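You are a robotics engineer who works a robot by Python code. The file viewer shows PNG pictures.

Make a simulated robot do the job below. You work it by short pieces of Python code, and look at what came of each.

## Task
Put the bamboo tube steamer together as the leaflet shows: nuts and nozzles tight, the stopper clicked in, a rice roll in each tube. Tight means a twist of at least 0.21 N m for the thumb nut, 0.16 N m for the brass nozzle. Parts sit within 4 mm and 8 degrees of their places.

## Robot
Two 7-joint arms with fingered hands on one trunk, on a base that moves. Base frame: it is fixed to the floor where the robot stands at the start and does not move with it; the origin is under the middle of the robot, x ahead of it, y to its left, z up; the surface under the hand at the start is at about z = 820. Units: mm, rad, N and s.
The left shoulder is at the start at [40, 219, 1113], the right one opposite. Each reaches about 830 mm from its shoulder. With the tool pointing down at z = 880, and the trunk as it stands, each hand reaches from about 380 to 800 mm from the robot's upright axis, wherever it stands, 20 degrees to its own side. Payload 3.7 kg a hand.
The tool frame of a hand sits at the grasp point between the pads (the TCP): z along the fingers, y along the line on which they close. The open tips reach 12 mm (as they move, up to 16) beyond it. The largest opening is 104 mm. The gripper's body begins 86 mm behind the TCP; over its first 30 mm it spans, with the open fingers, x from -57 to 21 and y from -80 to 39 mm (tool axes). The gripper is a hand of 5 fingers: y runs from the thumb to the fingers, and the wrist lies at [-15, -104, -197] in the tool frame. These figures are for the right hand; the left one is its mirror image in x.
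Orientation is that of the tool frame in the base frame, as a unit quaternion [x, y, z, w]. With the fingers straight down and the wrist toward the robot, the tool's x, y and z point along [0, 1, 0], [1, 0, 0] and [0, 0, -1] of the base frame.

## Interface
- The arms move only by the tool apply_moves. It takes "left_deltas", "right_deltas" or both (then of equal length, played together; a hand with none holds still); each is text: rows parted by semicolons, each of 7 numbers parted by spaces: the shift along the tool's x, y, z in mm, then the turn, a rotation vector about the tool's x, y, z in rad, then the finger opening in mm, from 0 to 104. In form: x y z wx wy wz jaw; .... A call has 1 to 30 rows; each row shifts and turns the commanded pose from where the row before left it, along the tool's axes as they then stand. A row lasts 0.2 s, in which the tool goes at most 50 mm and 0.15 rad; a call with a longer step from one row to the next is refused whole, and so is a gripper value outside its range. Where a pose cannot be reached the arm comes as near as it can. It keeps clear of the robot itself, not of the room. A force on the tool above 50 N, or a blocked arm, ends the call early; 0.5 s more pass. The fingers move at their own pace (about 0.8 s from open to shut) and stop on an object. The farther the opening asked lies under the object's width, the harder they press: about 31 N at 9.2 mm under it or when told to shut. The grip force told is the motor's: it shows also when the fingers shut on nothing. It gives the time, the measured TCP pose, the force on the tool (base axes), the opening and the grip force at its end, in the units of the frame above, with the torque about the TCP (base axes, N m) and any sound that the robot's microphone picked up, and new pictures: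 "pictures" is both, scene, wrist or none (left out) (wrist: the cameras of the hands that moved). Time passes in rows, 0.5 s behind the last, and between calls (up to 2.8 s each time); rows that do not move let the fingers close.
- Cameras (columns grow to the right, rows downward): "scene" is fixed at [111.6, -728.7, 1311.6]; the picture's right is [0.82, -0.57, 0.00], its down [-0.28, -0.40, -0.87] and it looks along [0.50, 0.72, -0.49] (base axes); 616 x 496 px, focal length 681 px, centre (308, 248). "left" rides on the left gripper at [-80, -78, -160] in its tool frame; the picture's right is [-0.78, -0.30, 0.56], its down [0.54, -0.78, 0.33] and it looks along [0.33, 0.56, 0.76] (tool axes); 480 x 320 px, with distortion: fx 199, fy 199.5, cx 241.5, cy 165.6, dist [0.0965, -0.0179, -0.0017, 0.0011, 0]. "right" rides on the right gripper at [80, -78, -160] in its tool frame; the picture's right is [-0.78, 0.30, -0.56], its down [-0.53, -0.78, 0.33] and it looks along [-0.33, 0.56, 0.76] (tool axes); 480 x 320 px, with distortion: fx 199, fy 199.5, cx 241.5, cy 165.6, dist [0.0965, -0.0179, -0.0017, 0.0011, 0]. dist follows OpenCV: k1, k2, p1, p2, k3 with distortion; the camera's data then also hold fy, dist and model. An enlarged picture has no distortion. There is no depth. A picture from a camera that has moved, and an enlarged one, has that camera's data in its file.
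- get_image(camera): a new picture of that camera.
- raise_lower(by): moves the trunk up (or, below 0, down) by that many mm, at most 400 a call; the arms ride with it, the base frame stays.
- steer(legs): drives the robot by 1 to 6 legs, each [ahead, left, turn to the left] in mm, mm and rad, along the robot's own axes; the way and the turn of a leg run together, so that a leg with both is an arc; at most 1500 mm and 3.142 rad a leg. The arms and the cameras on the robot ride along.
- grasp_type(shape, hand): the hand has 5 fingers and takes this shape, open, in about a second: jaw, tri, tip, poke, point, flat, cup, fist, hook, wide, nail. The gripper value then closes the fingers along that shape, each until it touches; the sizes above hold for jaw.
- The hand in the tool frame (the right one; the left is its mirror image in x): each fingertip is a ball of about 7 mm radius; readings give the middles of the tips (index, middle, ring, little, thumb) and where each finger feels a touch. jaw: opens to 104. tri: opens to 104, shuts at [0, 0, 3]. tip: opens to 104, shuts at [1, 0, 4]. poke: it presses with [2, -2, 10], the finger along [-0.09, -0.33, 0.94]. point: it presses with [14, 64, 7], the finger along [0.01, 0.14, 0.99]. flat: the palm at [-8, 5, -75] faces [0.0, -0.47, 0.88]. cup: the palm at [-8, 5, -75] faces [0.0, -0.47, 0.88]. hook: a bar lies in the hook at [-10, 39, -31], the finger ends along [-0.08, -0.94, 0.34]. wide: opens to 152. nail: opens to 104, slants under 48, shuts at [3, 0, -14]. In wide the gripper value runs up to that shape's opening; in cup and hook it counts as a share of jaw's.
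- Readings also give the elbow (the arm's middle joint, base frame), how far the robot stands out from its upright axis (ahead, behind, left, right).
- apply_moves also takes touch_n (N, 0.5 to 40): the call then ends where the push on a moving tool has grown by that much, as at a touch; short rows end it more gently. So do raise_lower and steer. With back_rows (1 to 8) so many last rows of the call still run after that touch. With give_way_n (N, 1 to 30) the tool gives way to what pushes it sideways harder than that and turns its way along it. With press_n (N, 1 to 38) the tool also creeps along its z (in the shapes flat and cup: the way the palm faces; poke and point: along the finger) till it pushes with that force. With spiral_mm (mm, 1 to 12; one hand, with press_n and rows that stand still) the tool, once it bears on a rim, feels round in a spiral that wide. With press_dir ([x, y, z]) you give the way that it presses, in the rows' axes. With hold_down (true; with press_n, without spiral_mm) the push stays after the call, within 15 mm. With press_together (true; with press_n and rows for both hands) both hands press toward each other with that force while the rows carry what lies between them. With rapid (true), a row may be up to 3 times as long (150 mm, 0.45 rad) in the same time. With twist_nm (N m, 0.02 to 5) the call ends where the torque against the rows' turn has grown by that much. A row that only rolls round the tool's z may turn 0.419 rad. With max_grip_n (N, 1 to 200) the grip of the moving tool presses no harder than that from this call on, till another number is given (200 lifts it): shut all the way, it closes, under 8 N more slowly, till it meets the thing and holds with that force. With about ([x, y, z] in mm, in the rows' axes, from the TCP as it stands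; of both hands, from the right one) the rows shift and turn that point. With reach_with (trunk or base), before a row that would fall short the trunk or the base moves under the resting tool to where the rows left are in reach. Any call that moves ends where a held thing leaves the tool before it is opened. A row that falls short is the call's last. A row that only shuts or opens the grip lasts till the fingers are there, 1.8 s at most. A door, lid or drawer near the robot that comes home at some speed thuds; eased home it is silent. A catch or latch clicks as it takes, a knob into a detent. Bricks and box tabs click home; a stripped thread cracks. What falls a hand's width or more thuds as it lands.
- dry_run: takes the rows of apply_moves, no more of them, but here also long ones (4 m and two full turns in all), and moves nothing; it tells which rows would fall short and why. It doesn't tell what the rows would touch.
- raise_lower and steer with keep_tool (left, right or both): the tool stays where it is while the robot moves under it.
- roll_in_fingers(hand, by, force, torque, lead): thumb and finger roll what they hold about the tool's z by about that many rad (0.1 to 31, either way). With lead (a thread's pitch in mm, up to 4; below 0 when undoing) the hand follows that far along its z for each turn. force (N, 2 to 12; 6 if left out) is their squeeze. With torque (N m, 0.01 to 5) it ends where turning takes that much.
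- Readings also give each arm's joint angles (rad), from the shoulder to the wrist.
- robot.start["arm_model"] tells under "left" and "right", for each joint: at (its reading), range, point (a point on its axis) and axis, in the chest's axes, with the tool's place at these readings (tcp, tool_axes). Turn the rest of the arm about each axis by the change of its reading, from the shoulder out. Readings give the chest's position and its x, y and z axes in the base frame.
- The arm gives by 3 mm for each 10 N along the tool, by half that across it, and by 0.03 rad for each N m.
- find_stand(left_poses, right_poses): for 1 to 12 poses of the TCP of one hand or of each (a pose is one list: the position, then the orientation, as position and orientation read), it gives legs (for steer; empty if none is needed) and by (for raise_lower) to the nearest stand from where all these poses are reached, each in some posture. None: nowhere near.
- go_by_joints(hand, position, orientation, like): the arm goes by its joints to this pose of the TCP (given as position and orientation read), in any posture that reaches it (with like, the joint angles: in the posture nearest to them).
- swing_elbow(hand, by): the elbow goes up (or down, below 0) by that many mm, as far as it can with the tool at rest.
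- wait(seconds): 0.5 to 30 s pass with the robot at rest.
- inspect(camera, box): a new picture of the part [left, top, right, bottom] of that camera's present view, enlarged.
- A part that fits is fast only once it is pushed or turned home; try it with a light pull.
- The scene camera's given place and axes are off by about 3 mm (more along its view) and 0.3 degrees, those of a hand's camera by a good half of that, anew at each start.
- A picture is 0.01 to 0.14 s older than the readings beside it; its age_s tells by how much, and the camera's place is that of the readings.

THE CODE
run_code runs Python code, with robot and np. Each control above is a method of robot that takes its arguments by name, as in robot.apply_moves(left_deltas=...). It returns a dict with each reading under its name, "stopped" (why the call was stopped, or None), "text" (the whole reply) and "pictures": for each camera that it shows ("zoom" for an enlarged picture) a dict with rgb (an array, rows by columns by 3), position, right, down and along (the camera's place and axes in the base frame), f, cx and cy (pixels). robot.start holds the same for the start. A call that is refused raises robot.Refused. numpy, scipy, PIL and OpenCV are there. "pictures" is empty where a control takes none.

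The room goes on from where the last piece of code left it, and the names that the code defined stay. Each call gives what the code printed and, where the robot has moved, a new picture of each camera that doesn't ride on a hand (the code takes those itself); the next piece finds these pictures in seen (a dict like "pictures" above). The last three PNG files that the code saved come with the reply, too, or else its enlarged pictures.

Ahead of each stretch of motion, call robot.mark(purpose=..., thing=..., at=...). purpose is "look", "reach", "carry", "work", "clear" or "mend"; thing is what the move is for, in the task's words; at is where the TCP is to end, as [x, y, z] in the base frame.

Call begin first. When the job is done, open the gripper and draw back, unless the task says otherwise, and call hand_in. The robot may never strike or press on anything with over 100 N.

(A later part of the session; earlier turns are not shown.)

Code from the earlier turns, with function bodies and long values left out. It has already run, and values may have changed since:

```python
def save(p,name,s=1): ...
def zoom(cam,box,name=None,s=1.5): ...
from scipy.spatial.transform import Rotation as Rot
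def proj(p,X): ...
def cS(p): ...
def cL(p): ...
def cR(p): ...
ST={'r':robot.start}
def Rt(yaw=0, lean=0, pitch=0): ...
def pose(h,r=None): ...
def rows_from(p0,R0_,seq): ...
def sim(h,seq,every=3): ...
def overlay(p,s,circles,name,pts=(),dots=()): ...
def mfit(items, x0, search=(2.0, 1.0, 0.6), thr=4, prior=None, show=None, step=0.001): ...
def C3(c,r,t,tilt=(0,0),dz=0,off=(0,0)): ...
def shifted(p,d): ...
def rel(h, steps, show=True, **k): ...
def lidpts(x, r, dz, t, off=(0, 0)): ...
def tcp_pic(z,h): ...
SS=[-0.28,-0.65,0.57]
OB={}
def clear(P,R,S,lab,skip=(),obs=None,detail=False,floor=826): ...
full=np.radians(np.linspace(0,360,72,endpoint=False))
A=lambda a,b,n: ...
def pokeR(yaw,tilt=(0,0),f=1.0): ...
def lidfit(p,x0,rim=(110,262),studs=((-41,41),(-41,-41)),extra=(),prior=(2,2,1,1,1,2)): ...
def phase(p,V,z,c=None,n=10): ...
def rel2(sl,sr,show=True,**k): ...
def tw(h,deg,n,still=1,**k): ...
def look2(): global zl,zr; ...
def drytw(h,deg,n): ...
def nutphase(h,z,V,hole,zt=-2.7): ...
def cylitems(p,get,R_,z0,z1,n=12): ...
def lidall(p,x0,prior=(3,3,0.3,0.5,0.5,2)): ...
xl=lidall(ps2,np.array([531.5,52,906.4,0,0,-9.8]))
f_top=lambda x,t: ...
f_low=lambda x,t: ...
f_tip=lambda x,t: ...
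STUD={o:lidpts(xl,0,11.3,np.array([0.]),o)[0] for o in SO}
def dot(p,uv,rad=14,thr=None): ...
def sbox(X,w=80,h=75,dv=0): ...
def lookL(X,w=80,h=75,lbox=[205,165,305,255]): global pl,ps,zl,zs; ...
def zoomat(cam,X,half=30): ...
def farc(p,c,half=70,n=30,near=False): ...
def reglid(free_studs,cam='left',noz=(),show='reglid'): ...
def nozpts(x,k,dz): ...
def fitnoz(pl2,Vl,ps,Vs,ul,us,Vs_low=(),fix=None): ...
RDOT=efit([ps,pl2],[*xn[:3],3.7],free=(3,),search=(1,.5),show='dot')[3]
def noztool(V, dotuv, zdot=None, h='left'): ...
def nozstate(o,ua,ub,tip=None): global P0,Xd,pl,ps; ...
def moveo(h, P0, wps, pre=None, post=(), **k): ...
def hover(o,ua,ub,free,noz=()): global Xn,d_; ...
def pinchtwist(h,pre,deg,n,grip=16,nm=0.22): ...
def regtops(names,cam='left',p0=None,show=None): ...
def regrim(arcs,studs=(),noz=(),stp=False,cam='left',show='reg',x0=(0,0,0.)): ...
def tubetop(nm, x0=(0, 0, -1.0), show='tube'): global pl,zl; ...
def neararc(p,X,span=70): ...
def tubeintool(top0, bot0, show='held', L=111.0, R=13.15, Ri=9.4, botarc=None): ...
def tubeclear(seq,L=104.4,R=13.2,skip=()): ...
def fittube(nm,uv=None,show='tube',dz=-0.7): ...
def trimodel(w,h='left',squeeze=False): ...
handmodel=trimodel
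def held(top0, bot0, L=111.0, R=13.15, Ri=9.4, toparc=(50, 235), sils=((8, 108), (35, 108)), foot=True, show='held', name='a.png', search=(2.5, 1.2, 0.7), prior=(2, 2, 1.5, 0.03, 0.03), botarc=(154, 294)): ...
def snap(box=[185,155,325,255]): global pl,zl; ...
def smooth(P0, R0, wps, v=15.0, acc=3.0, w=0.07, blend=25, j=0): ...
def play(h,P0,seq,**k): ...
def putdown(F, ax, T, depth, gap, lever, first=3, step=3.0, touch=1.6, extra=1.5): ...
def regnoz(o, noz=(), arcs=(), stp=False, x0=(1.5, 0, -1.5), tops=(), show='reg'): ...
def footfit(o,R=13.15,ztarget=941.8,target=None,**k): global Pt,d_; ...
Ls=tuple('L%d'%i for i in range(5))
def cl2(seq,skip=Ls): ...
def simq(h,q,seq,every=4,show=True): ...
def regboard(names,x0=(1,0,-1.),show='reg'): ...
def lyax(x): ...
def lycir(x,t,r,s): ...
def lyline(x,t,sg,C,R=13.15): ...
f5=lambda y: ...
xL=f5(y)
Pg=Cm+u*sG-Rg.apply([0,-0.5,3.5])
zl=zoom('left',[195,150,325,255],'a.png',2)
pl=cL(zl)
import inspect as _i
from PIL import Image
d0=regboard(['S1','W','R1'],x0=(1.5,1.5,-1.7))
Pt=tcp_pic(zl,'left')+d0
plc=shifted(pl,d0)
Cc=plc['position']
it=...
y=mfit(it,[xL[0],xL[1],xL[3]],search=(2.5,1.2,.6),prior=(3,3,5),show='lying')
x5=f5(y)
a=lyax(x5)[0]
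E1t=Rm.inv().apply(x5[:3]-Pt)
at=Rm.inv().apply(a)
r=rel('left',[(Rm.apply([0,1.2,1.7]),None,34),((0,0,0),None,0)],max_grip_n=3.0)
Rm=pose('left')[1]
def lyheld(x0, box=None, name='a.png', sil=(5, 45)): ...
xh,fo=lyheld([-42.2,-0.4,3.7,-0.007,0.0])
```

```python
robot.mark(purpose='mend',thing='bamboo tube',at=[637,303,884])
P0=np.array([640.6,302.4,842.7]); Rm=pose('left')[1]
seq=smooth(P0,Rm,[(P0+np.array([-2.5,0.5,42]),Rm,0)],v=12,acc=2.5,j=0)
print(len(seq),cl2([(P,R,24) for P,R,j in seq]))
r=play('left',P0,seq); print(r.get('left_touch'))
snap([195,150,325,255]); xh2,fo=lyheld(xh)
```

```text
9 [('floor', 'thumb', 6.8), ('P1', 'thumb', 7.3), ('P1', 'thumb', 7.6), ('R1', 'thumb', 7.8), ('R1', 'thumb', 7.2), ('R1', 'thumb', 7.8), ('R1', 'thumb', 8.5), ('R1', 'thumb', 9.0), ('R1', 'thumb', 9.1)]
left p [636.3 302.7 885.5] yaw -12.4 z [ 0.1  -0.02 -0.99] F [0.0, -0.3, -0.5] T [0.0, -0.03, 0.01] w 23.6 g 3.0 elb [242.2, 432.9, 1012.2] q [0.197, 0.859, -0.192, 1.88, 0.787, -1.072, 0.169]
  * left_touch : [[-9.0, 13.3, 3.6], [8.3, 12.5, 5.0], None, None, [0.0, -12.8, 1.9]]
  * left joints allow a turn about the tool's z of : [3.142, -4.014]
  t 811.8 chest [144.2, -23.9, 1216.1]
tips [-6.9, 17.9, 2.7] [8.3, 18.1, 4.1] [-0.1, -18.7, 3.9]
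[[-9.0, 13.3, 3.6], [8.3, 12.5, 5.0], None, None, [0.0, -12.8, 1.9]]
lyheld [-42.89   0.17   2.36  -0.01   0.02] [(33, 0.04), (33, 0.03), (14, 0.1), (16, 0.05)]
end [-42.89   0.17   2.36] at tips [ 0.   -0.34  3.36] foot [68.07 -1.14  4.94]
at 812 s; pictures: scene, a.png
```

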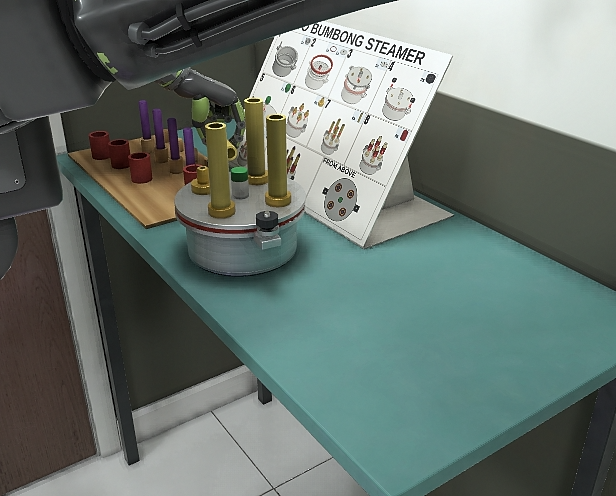

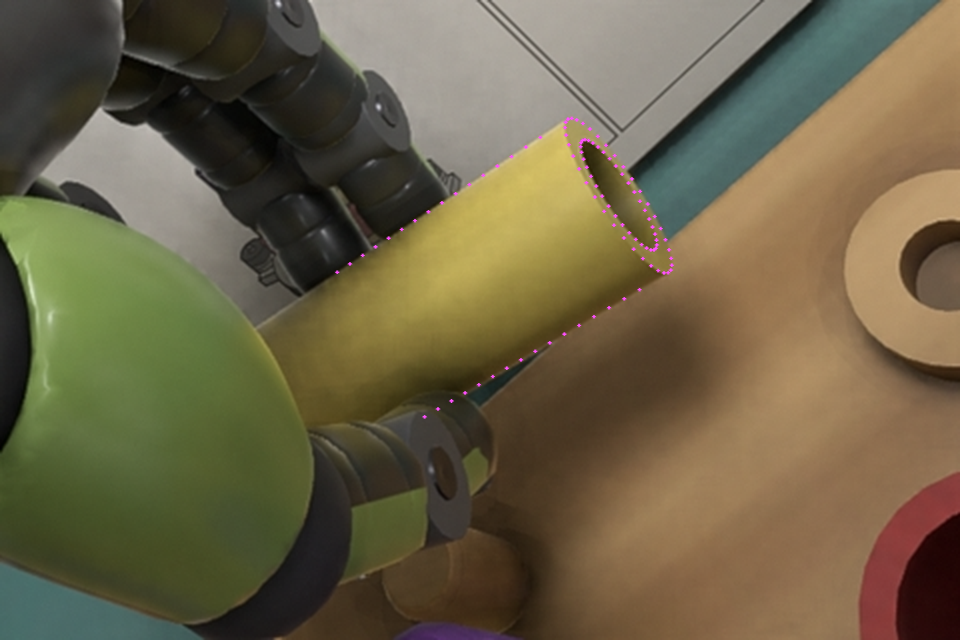

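```python
Rm=pose('left')[1]; P0=np.array([638.1,302.9,884.5])
Rp=Rt(12,-90,0); Pp=np.array([497.1,101.6,1019.3]); print(Rp.as_matrix().round(2), (Pp+Rp.apply([68,-1,4.5])).round(1))
wps=[(Pg+np.array([-15,-15,140]),Rt(-8,-20,0),0),(np.array([540,200,1035.]),Rt(8,-85,0),0),(Pp+np.array([2,10,8]),Rp,0),(Pp,Rp,0)]
seq=smooth(P0,Rm,wps,v=20,acc=3,w=0.09,j=0); print(len(seq))
St=np.array([[x,0,3.5,13.2] for x in np.arange(-32,58,6)]+[[64,9*np.cos(t),3.5+9*np.sin(t),4.2] for t in np.arange(0,6.28,.6)]+[[-39,9*np.cos(t),3.5+9*np.sin(t),4.2] for t in np.arange(0,6.28,.6)])
S,lab=handmodel(25)
for P,R,j in seq: print(P.round(),clear(P,R,S,lab,Ls,detail=True)[0],clear(P,R,St,np.array(['t']*len(St)),Ls,detail=True)[0])
print(robot.dry_run(left_deltas=rows_from(P0,Rm,seq[:30]))['text'][:300])
sim('left',[(P+pose('left')[0]-P0,R,j) for P,R,j in seq],4)
```

```text
[[ 0.    0.98  0.21]
 [ 0.    0.21 -0.98]
 [-1.    0.    0.  ]] [497.1  97.  951.3]
30
[638. 303. 886.] ('R1', 'thumb', 9.2) ('P1', 't', 19.8)
[637. 302. 891.] ('R1', 'thumb', 10.4) ('P1', 't', 23.5)
[636. 301. 898.] ('R1', 'thumb', 12.6) ('P1', 't', 29.4)
[635. 299. 908.] ('R1', 'thumb', 15.4) ('P1', 't', 37.6)
[633. 297. 922.] ('R1', 'thumb', 18.5) ('R1', 't', 41.5)
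[631. 295. 937.] ('R1', 'thumb', 24.2) ('R1', 't', 40.5)
[629. 292. 956.] ('R1', 'thumb', 32.7) ('R1', 't', 43.6)
[626. 288. 974.] ('R1', 'thumb', 45.1) ('R1', 't', 48.7)
[620. 282. 985.] ('R1', 'thumb', 54.0) ('R1', 't', 48.3)
[614. 275. 990.] ('R1', 'thumb', 58.2) ('R1', 't', 42.0)
[607. 269. 994.] ('R1', 'thumb', 62.9) ('R1', 't', 33.8)
[601. 262. 998.] ('R1', 'thumb', 68.6) ('R1', 't', 26.7)
[ 595.  256. 1002.] ('R1', 'thumb', 74.9) ('R1', 't', 23.4)
[ 588.  249. 1005.] ('R1', 'little', 72.8) ('R1', 't', 24.5)
[ 582.  243. 1009.] ('R1', 'little', 69.5) ('R1', 't', 29.7)
[ 575.  236. 1013.] ('R1', 'little', 67.0) ('R1', 't', 36.7)
[ 569.  230. 1017.] ('R1', 'little', 65.5) ('R1', 't', 44.0)
[ 563.  223. 1021.] ('R1', 'little', 65.3) ('R1', 't', 53.2)
[ 556.  217. 1025.] ('R1', 'little', 65.9) ('earA', 't', 59.7)
[ 550.  210. 1029.] ('R1', 'little', 65.4) ('earA', 't', 51.4)
[ 542.  201. 1033.] ('R1', 'little', 63.6) ('earA', 't', 44.5)
[ 533.  184. 1033.] ('R1', 'little', 67.0) ('earA', 't', 38.0)
[ 525.  167. 1032.] ('B4141', 'index', 69.4) ('earA', 't', 35.6)
[ 517.  150. 1031.] ('B4141', 'index', 57.8) ('earA', 't', 35.0)
[ 510.  135. 1029.] ('B4141', 'middle', 50.7) ('Z-4141', 't', 26.7)
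[ 505.  123. 1028.] ('B4141', 'middle', 46.8) ('Z-4141', 't', 18.6)
[ 501.  113. 1026.] ('B4141', 'middle', 44.7) ('Z-4141', 't', 15.5)
[ 498.  107. 1023.] ('B4141', 'middle', 43.0) ('Z-4141', 't', 12.8)
[ 497.  103. 1020.] ('B4141', 'middle', 41.6) ('Z-4141', 't', 10.2)
[ 497.  102. 1019.] ('B4141', 'middle', 41.2) ('Z-4141', 't', 9.3)
every row is in reach
left fingertips at the last pose, as now bent (base frame): [[515.0, 102.0, 1029.0], [515.0, 101.0, 1013.0], [478.0, 159.0, 996.0], [476.0, 164.0, 984.0], [479.0, 94.0, 1021.0]]
   0 [636. 302. 887.] e0.0 elb [ 244.  431. 1015.] [ 0.2   0.86 -0.19  1.87  0.8  -1.07  0.16]
   4 [632. 297. 923.] e0.0 elb [ 253.  438. 1027.] [ 0.25  0.89 -0.14  1.88  0.97 -1.17  0.2 ]
   8 [618. 282. 986.] e0.0 elb [ 263.  443. 1037.] [ 0.31  0.91 -0.02  1.86  1.25 -1.31  0.31]
   12 [ 593.  256. 1003.] e0.0 elb [ 224.  428. 1007.] [ 0.1   0.82  0.21  1.92  1.44 -1.22  0.39]
   16 [ 567.  229. 1018.] e0.0 elb [184. 391. 969.] [-0.07  0.65  0.36  1.99  1.58 -1.14  0.45]
   20 [ 541.  201. 1034.] e0.0 elb [142. 335. 936.] [-0.21  0.44  0.44  2.08  1.7  -1.05  0.49]
   24 [ 508.  135. 1030.] e0.0 elb [ 93. 274. 923.] [-0.36  0.24  0.34  2.27  1.57 -0.91  0.52]
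   28 [ 496.  103. 1021.] e0.1 elb [ 72. 244. 924.] [-0.42  0.15  0.25  2.32  1.5  -0.86  0.47]
   29 [ 495.  101. 1020.] e0.0 elb [ 72. 243. 924.] [-0.42  0.14  0.25  2.32  1.5  -0.86  0.47]
at 812 s; pictures: scene
```

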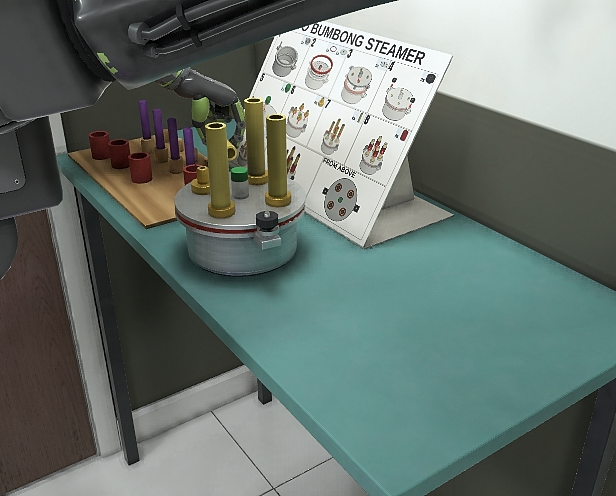

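```python
Pp=np.array([497.9,102.8,1024.0])
wps=[(Pg+np.array([-15,-15,142]),Rt(-8,-20,0),0),(np.array([540,200,1040.]),Rt(8,-85,0),0),(Pp+np.array([2,10,8]),Rp,0),(Pp,Rp,0)]
seq=smooth(P0,Rm,wps,v=20.5,acc=3,w=0.093,j=0); print(len(seq))
robot.mark(purpose='carry',thing='bamboo tube',at=Pp.round().tolist())
r=play('left',P0,seq); print(r.get('left_touch'))
snap([195,150,325,255]); xh3,fo=lyheld(xh2)
zs=zoom('scene',sbox([497.9,98.2,975],110,130),'b.png',1.5); ps=shifted(cS(zs),SS)
r=robot.get_image(camera='left'); save(r['pictures']['left'],'c.png',2)
```

```text
29
left p [ 496.9  103.1 1026.6] yaw 12.0 z [ 0.21 -0.98 -0.  ] F [-0.3, -0.2, 0.0] T [-0.01, 0.01, -0.02] w 23.6 g 2.6 elb [76.9, 274.8, 926.4] q [-0.428, 0.239, 0.209, 2.332, 1.497, -0.77, 0.524]
  * left_touch : [[-9.0, 12.9, 4.2], [8.0, 12.7, 3.7], None, None, [-0.5, -13.0, 2.2]]
  * left joints allow a turn about the tool's z of : [3.491, -3.142]
  t 818.5 chest [143.6, -26.2, 1215.3]
tips [-6.9, 17.9, 2.7] [8.3, 18.1, 4.1] [-0.1, -18.7, 3.9]
[[-9.0, 12.9, 4.2], [8.0, 12.7, 3.7], None, None, [-0.5, -13.0, 2.2]]
lyheld [-43.26  -0.59   1.23  -0.02   0.01] [(36, 0.06), (36, 0.09), (14, 0.14), (16, 0.05)]
end [-43.26  -0.59   1.23] at tips [ 0.   -1.38  1.63] foot [67.72 -2.61  2.26]
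at 819 s; pictures: scene, a.png, b.png, c.png
```

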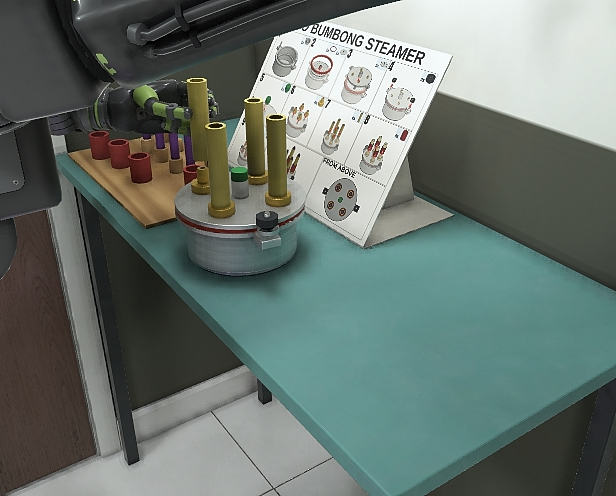

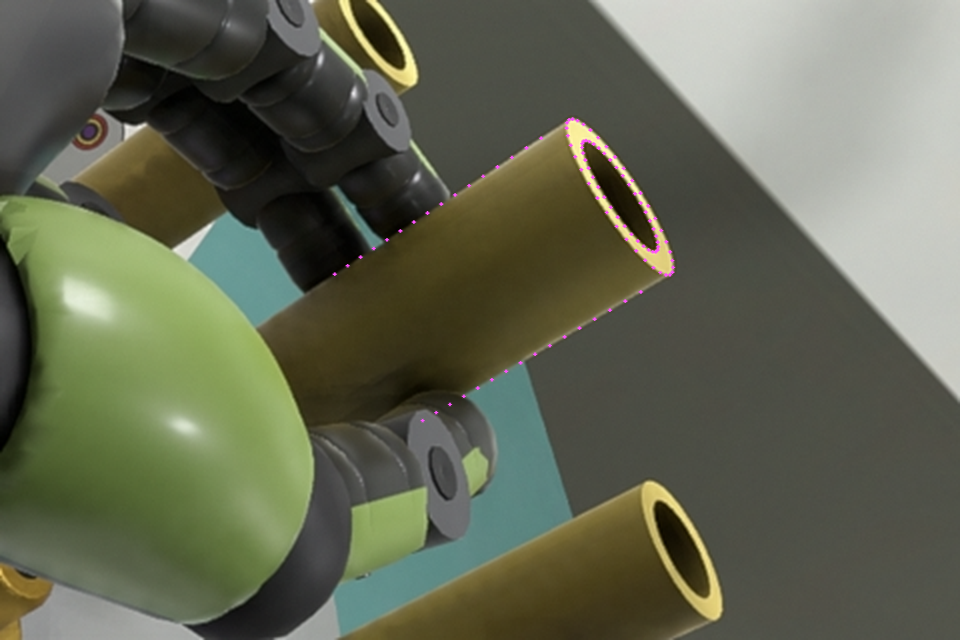

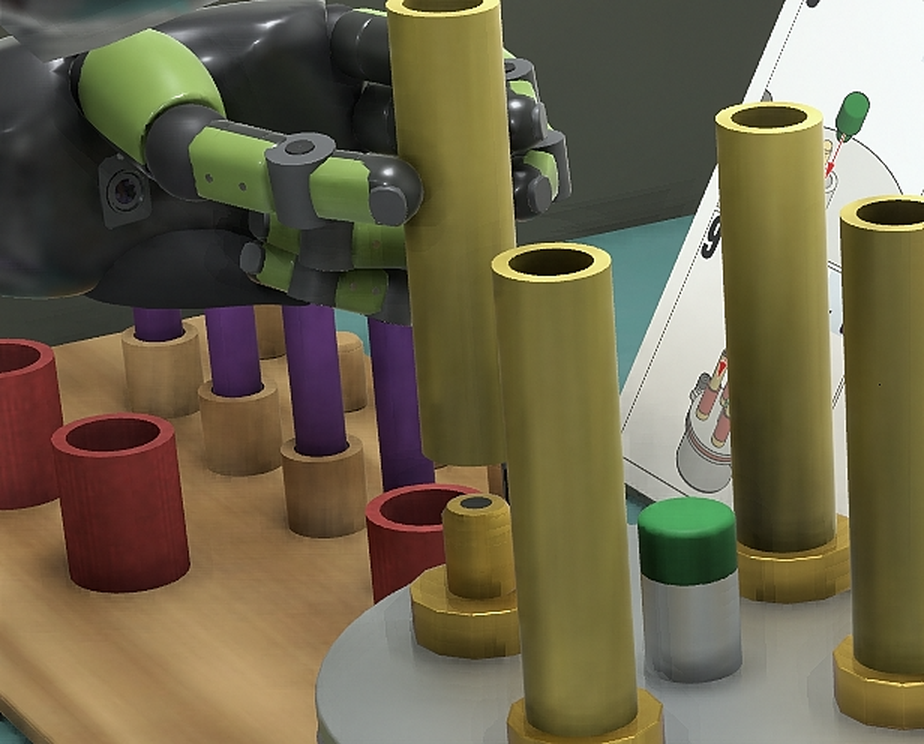

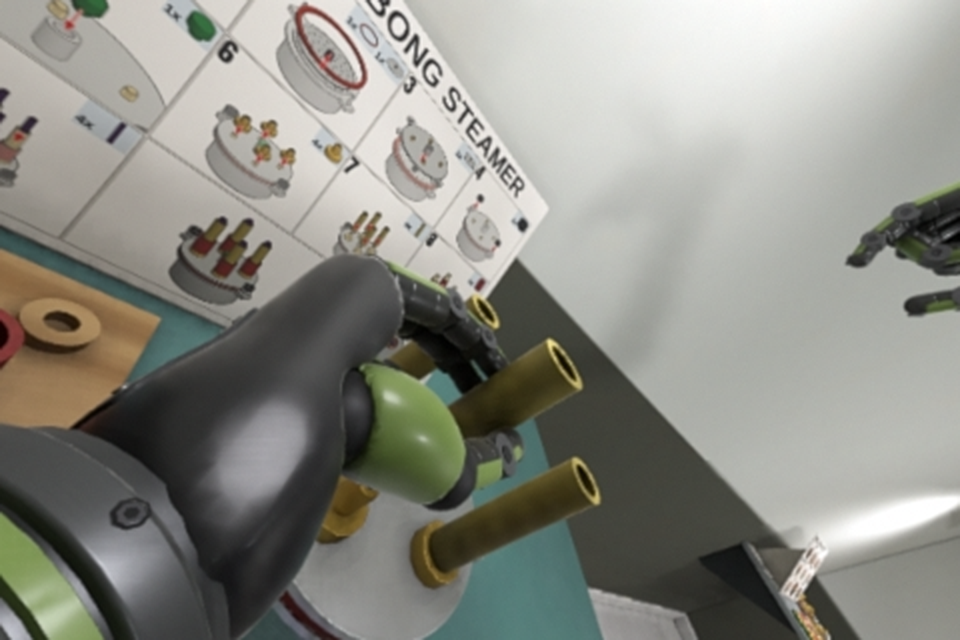

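```python
zl2=zoom('left',[150,215,240,300],'a.png',2); pl2=cL(zl2)
pr=zoomat('right',[497.9,98.2,985],20)
print(pr['position'])
save(pr,'c.png',2)
zs=zoom('scene',sbox([497.9,98.2,945],50,50),'b.png',1.5); ps=shifted(cS(zs),SS)
```

```text
Traceback (most recent call last):
  File "code298", line 3, in <module>
    print(pr['position'])
          ~~^^^^^^^^^^^^
TypeError: 'NoneType' object is not subscriptable
at 819 s; pictures: a.png
```

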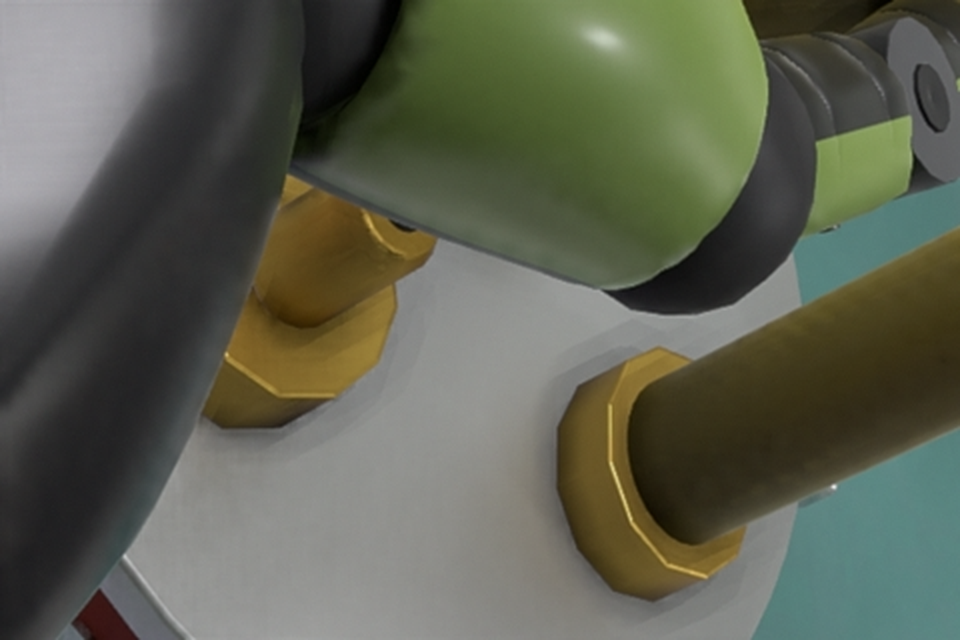

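```python
r=robot.get_image(camera='right'); save(r['pictures']['right'],'c.png',2); p=cR(r['pictures']['right']); print(p['position'],proj(p,[[497.9,98.2,985],[497.9,98.2,941]]))
zs=zoom('scene',sbox([497.9,98.2,945],50,50),'b.png',1.5); ps=shifted(cS(zs),SS)
```

```text
[ 505.13  -93.03 1429.7 ] [[-34.48 175.67]
 [-21.47 184.13]]
at 819 s; pictures: c.png, b.png
```

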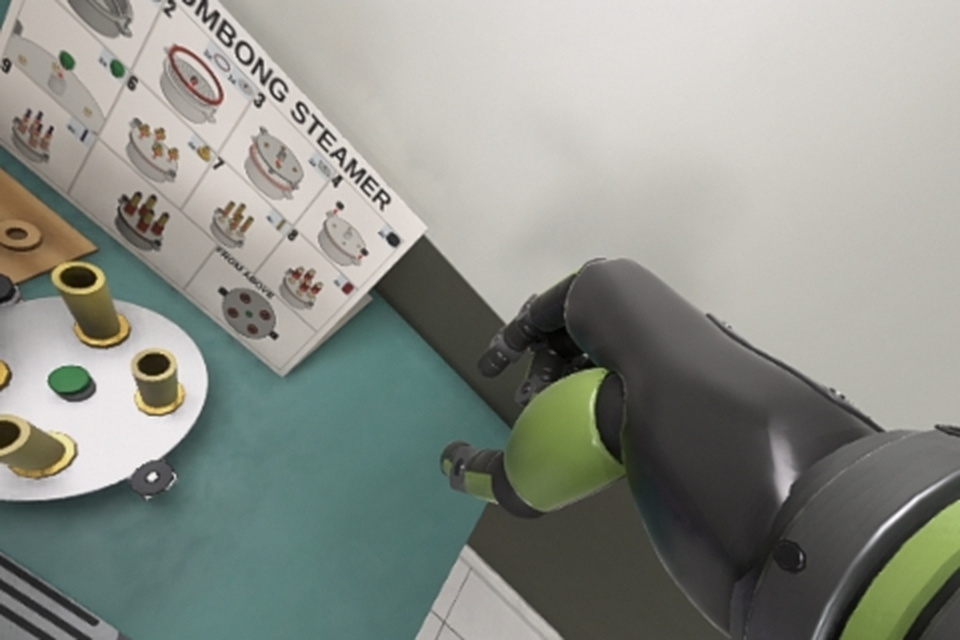

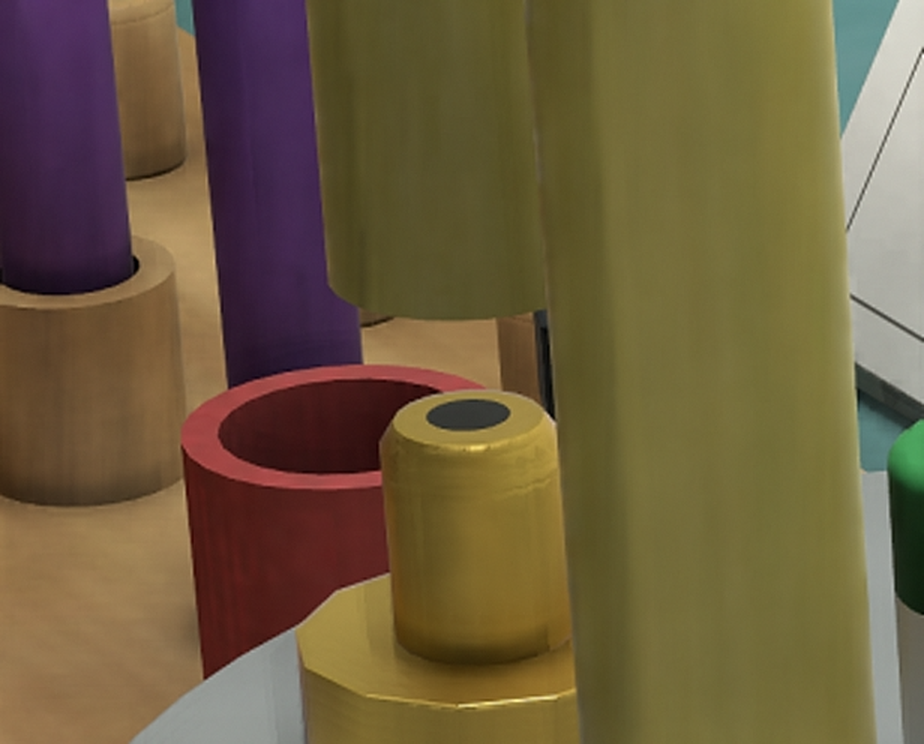

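```python
o=(-41,41)
Fa=np.r_[STUD[(-41,41)][:2],919.5]; Fb=np.r_[STUD[(-41,-41)][:2],919.5]
p3=cL(zoom('left',[120,260,240,320]))
Cc=pl2['position']
def vline(c,R,t,sg,Cc,a=np.array([0,0,1.])):
    d=np.array(c)-Cc; d=d-a*(d@a); D=np.linalg.norm(d); d/=D; n=np.cross(a,d)*sg; k=R/D
    return np.array(c)+R*(n*np.sqrt(1-k*k)-d*k)+np.outer(t,a)
sh=lambda p:(lambda x:shifted(p,x[:3]))
it=[(sh(pl2),lambda x,t:C3(Fb,18,t,(0,0),0),neararc(pl2,Fb,100)),(sh(pl2),lambda x,t:C3(Fb,18,t,(0,0),-12.6),neararc(pl2,Fb,75)),
    (sh(pl2),lambda x,t:C3(Fa,18,t,(0,0),0),A(150,270,30)),(sh(pl2),lambda x,t:C3(Fa,18,t,(0,0),-12.6),A(150,200,14)),
    (sh(pl2),lambda x,t:vline(Fa,8.4,t,-1,Cc),np.linspace(2,19,12)),(sh(pl2),lambda x,t:C3(Fa,8.4,t,(0,0),0),A(110,210,16)),
    (sh(pl2),lambda x,t:lidpts(xl,92.6,0,t),A(215,280,24)),(sh(p3),lambda x,t:lidpts(xl,92.6,0,t),A(150,225,24))]
d_=mfit(it,[1,0,-1.5],search=(3,1.5,.7),prior=(3,3,3),show='reg')
overlay(shifted(pl2,d_),2,[],'a.png',dots=[f(d_,t) for _,f,t in it])
overlay(shifted(p3,d_),2,[],'c.png',dots=[f(d_,t) for _,f,t in it])
Pt=tcp_pic(zl,'left')+d_; Rm=pose('left')[1]; print('tcp true',Pt.round(2),'top',(Pt+Rm.apply(xh3[:3])).round(2),'foot',(Pt+Rm.apply(fo)).round(2))
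F0=Pt+Rm.apply(fo)
overlay(ps,1.5,[],'b.png',dots=[C3(F0,13.15,full),C3(Fa+[0,0,22.2],RDOT,full[::3]),C3(Fa,18,full)])
```

```text
reg [ 2.66 -3.37 -3.36] [(30, 0.14), (30, 0.11), (29, 0.17), (11, 0.3), (12, 0.04), (15, 0.28), (9, 0.12), (23, 0.15)]
tcp true [ 499.89   99.43 1022.98] top [ 499.53   97.97 1066.23] foot [497.85  96.89 955.25]
at 819 s; pictures: a.png, c.png, b.png
```

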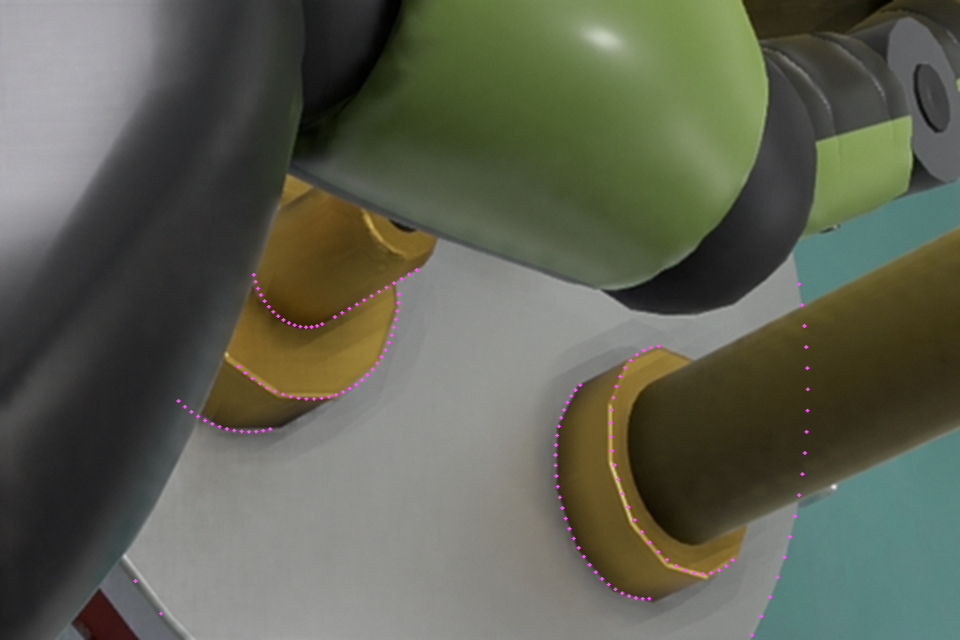

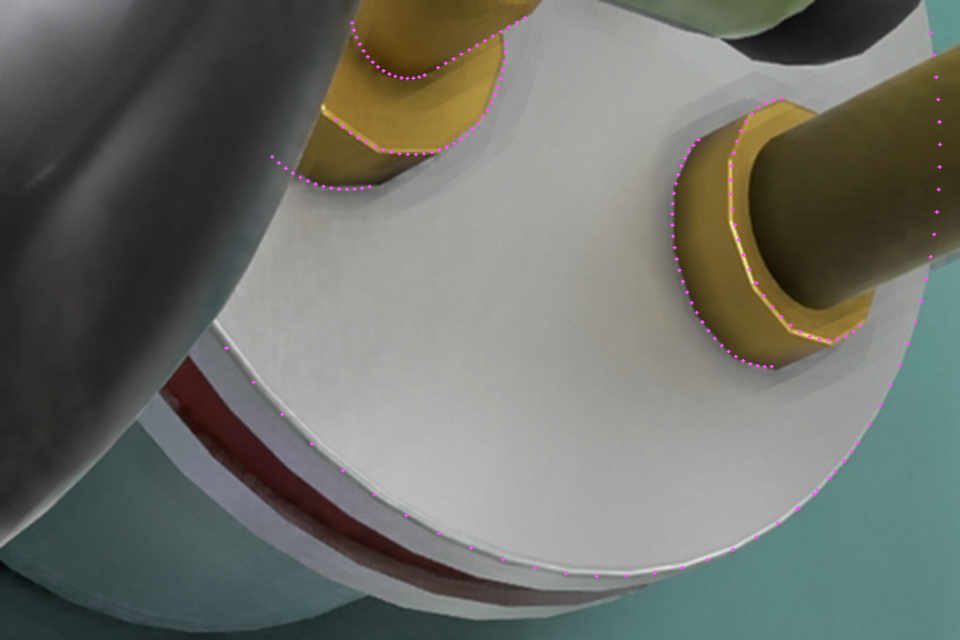

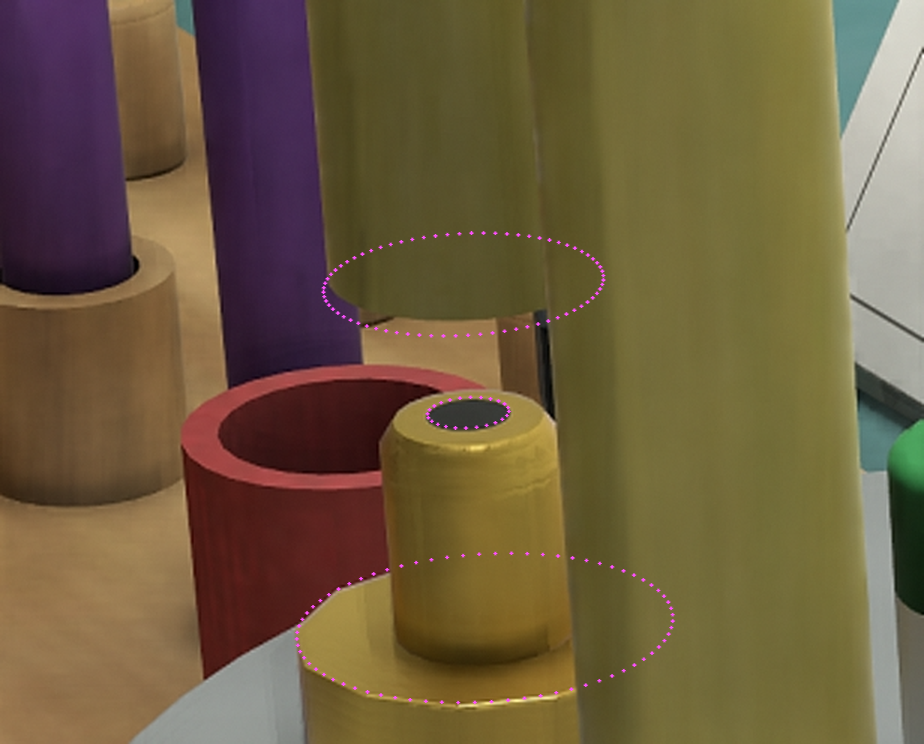

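```python
zt=zoom('scene',sbox([499,98,1050],60,55)); pt_=shifted(cS(zt),SS)
zb=zoom('scene',sbox([483.8,17.4,1020],50,45)); pb_=shifted(cS(zb),SS)
zc=zoom('scene',sbox([578.7,84.1,1020],50,45)); pc_=shifted(cS(zc),SS)
p4=cL(zoom('left',[255,215,330,275])); p5=cL(zoom('left',[215,135,275,180]))
def turned(p,x):
    q=dict(p); Q=Rot.from_rotvec(np.array(x[3:6])*1e-3); c=Pc0
    q['position']=c+Q.apply(p['position']-c)+x[:3]
    for k in('right','down','along'): q[k]=Q.apply(p[k])
    return q
Pc0=pl['position'].copy()
tr=lambda p:(lambda x:turned(p,x))
def tax(x): a=np.array([x[9]*1e-3,x[10]*1e-3,-1.]); return a/np.linalg.norm(a)
def tcir(x,t,r,s):
    a=tax(x); e1=np.array([1,0,0])-a*a[0]; e1/=np.linalg.norm(e1); e2=np.cross(e1,a); return x[6:9]+a*s+r*(np.outer(np.cos(t),e1)+np.outer(np.sin(t),e2))
Cl=Pc0+d_; Cs=ps['position']
it=[(tr(pl2),lambda x,t:C3(Fb,18,t,(0,0),0),neararc(pl2,Fb,100)),(tr(pl2),lambda x,t:C3(Fb,18,t,(0,0),-12.6),neararc(pl2,Fb,75)),
    (tr(pl2),lambda x,t:C3(Fa,18,t,(0,0),0),A(150,270,30)),
    (tr(pl2),lambda x,t:vline(Fa,8.4,t,-1,Cl),np.linspace(2,19,12)),(tr(pl2),lambda x,t:C3(Fa,8.4,t,(0,0),0),A(110,210,16)),
    (tr(p3),lambda x,t:lidpts(xl,92.6,0,t),A(200,240,20)),
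    (tr(pl),lambda x,t:tcir(x,t,13.15,0),full[::2]),(tr(pl),lambda x,t:tcir(x,t,9.4,0),full[::2]),
    (tr(pl),lambda x,t:vline(x[6:9],13.15,t,1,Cl,tax(x)),np.linspace(4,40,16)),(tr(pl),lambda x,t:vline(x[6:9],13.15,t,-1,Cl,tax(x)),np.linspace(4,40,16)),
    (pt_,lambda x,t:tcir(x,t,13.15,0),full[::2]),(pt_,lambda x,t:tcir(x,t,9.4,0),full[::2]),
    (ps,lambda x,t:tcir(x,t,13.15,111),A(165,280,30)),(ps,lambda x,t:vline(x[6:9],13.15,t,1,Cs,tax(x)),np.linspace(85,109,12)),
    (tr(p4),lambda x,t:C3([x[11],x[12],x[13]],13.15,t),full[::2]),(tr(p4),lambda x,t:C3([x[11],x[12],x[13]],9.4,t),full[::2]),
    (pb_,lambda x,t:C3([x[11],x[12],x[13]],13.15,t),full[::2]),(pb_,lambda x,t:C3([x[11],x[12],x[13]],9.4,t),full[::2]),
    (tr(p5),lambda x,t:C3([x[14],x[15],x[16]],9.4,t),full[::2]),(pc_,lambda x,t:C3([x[14],x[15],x[16]],13.15,t),full[::2]),(pc_,lambda x,t:C3([x[14],x[15],x[16]],9.4,t),full[::2])]
x0=[*d_,0,0,0,499.5,98.5,1067.3,-15,-5,483.8,17.4,1030.5,578.7,84.1,1030.5]
x=mfit(it,x0,search=(3,2,1.2,.7),prior=(3,3,3,8,8,8,3,3,3,30,30,1.5,1.5,.2,1.5,1.5,.2),show='all')
F=x[6:9]+tax(x)*111; print('foot',F.round(2),'top',x[6:9].round(2))
overlay(ps,1.5,[],'b.png',dots=[tcir(x,full,13.15,111),it[13][1](x,it[13][2])])
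overlay(pt_,1.5,[],'c.png',dots=[tcir(x,full,13.15,0),tcir(x,full,9.4,0)])
overlay(turned(pl,x),2,[],'a.png',dots=[f(x,t) for _,f,t in it])
```

```text
all [   1.96   -3.86   -2.78    2.69   -2.49    1.32  499.25   97.44 1066.61   -7.57   -3.55  483.16   18.16 1029.11  577.83   84.13 1029.22] [(29, 0.22), (30, 0.17), (30, 0.16), (12, 0.03), (15, 0.12), (20, 0.05), (36, 0.08), (36, 0.08), (16, 0.15), (15, 0.09), (36, 0.07), (35, 0.06), (28, 0.74), (7, 0.06), (36, 0.02), (36, 0.06), (36, 0.02), (36, 0.02), (36, 0.05), (36, 0.01), (36, 0.02)]
foot [498.41  97.05 955.61] top [ 499.25   97.44 1066.61]
at 819 s; pictures: b.png, c.png, a.png
```

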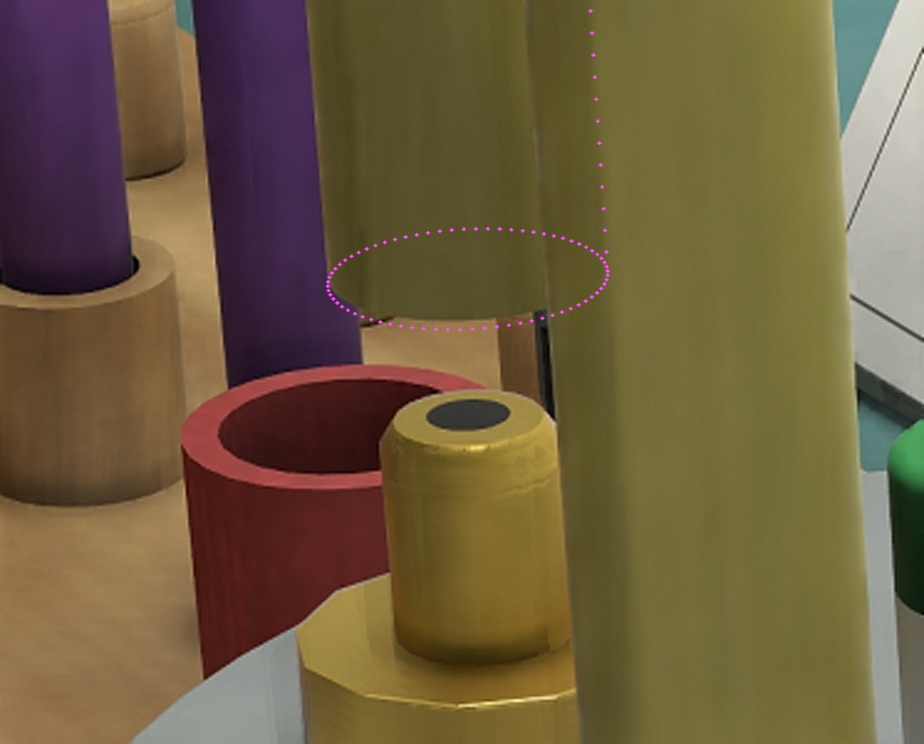

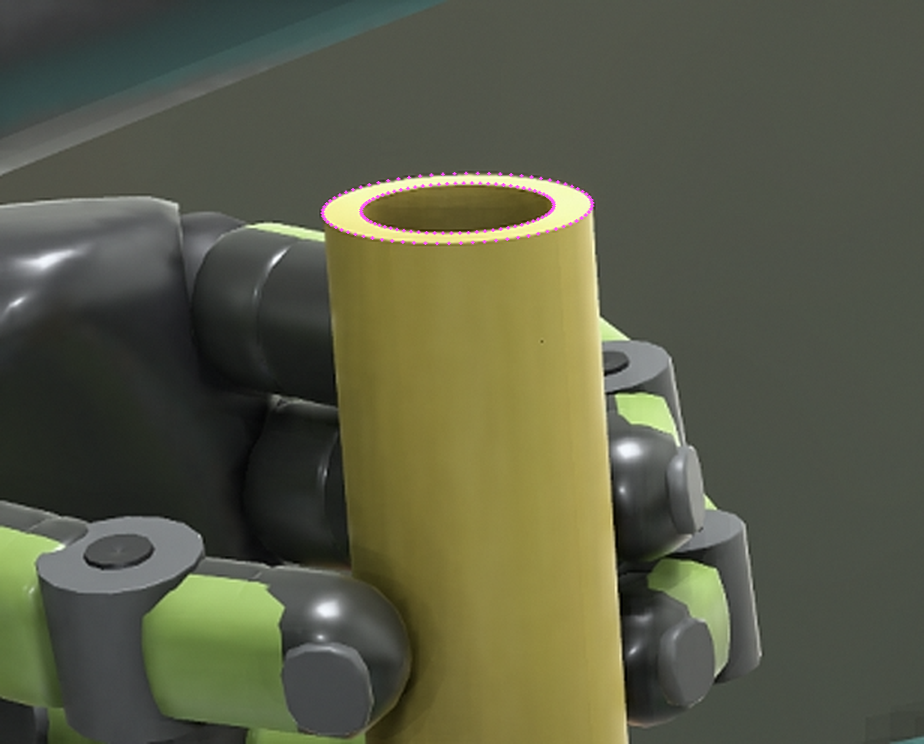

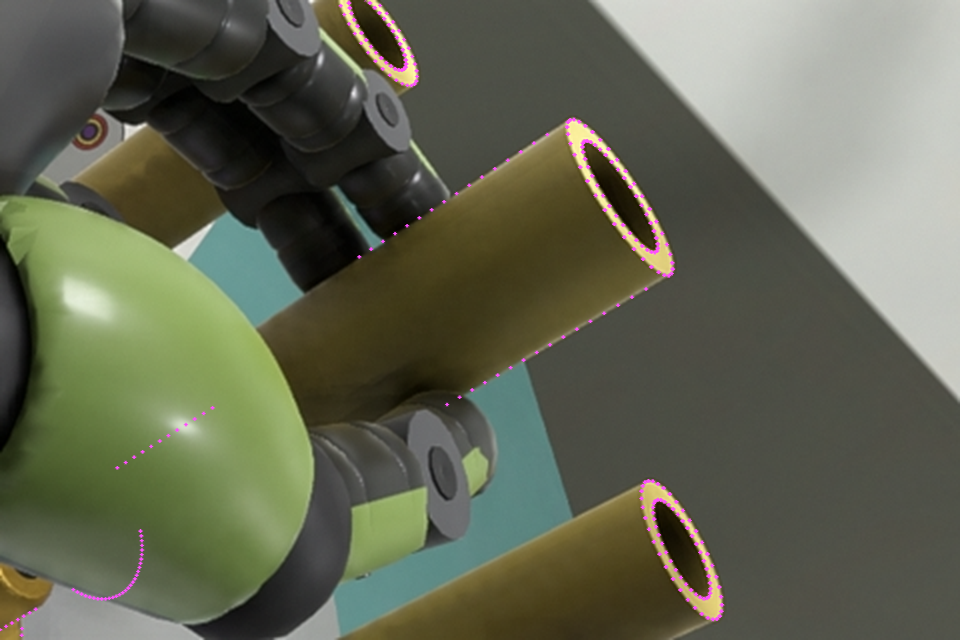

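```python
F=x[6:9]+tax(x)*109.8; ax=tax(x)
robot.mark(purpose='carry',thing='bamboo tube',at=[499,100,986])
z0=pose('left')[0][2]
r=putdown(F,ax,STUD[o][:2],22.2,F[2]-941.7,66.5)
print('went down',z0-pose('left')[0][2],r.get('left_touch'))
snap([195,150,325,255]); xh4,fo=lyheld(xh3)
zs=zoom('scene',sbox([497.9,98.2,975],100,110),'b.png',1.5); ps=shifted(cS(zs),SS)
overlay(ps,1.5,[],'b.png',dots=[C3(Fa,13.15,full[::2]),C3(Fa+[0,0,109.8],13.15,full[::2])])
```

```text
STOPPED: stopped in row 14 (left hand): the force on the tool changed by as much as was asked; the commanded pose now lies on the row's line, as far along as the tool got
left p [495.8 104.2 988.6] yaw 11.9 z [ 0.21 -0.98 -0.  ] F [-0.4, 0.0, 1.6] T [0.02, 0.0, 0.0] w 23.6 g 3.4 elb [65.8, 267.1, 929.4] q [-0.461, 0.223, 0.185, 2.218, 1.634, -0.749, 0.293]
  * left_touch : [[-8.6, 12.8, 4.0], [7.9, 11.5, 3.4], None, None, [-0.3, -12.4, 1.3]]
  * left joints allow a turn about the tool's z of : [3.316, -3.316]
  * stopped in row 14 (left hand) : the force on the tool changed by as much as was asked; the commanded pose now lies on the row's line, as far along as the tool got
  t 822.3 chest [143.4, -26.3, 1215.5]
went down 37.999999999999886 [[-8.6, 12.8, 4.0], [7.9, 11.5, 3.4], None, None, [-0.3, -12.4, 1.3]]
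lyheld [-43.7   -0.09   2.4   -0.02   0.01] [(36, 0.05), (36, 0.09), (14, 0.14), (16, 0.06)]
end [-43.7   -0.09   2.4 ] at tips [ 0.   -0.81  2.83] foot [67.28 -1.93  3.49]
at 822 s; pictures: scene, a.png, b.png
```

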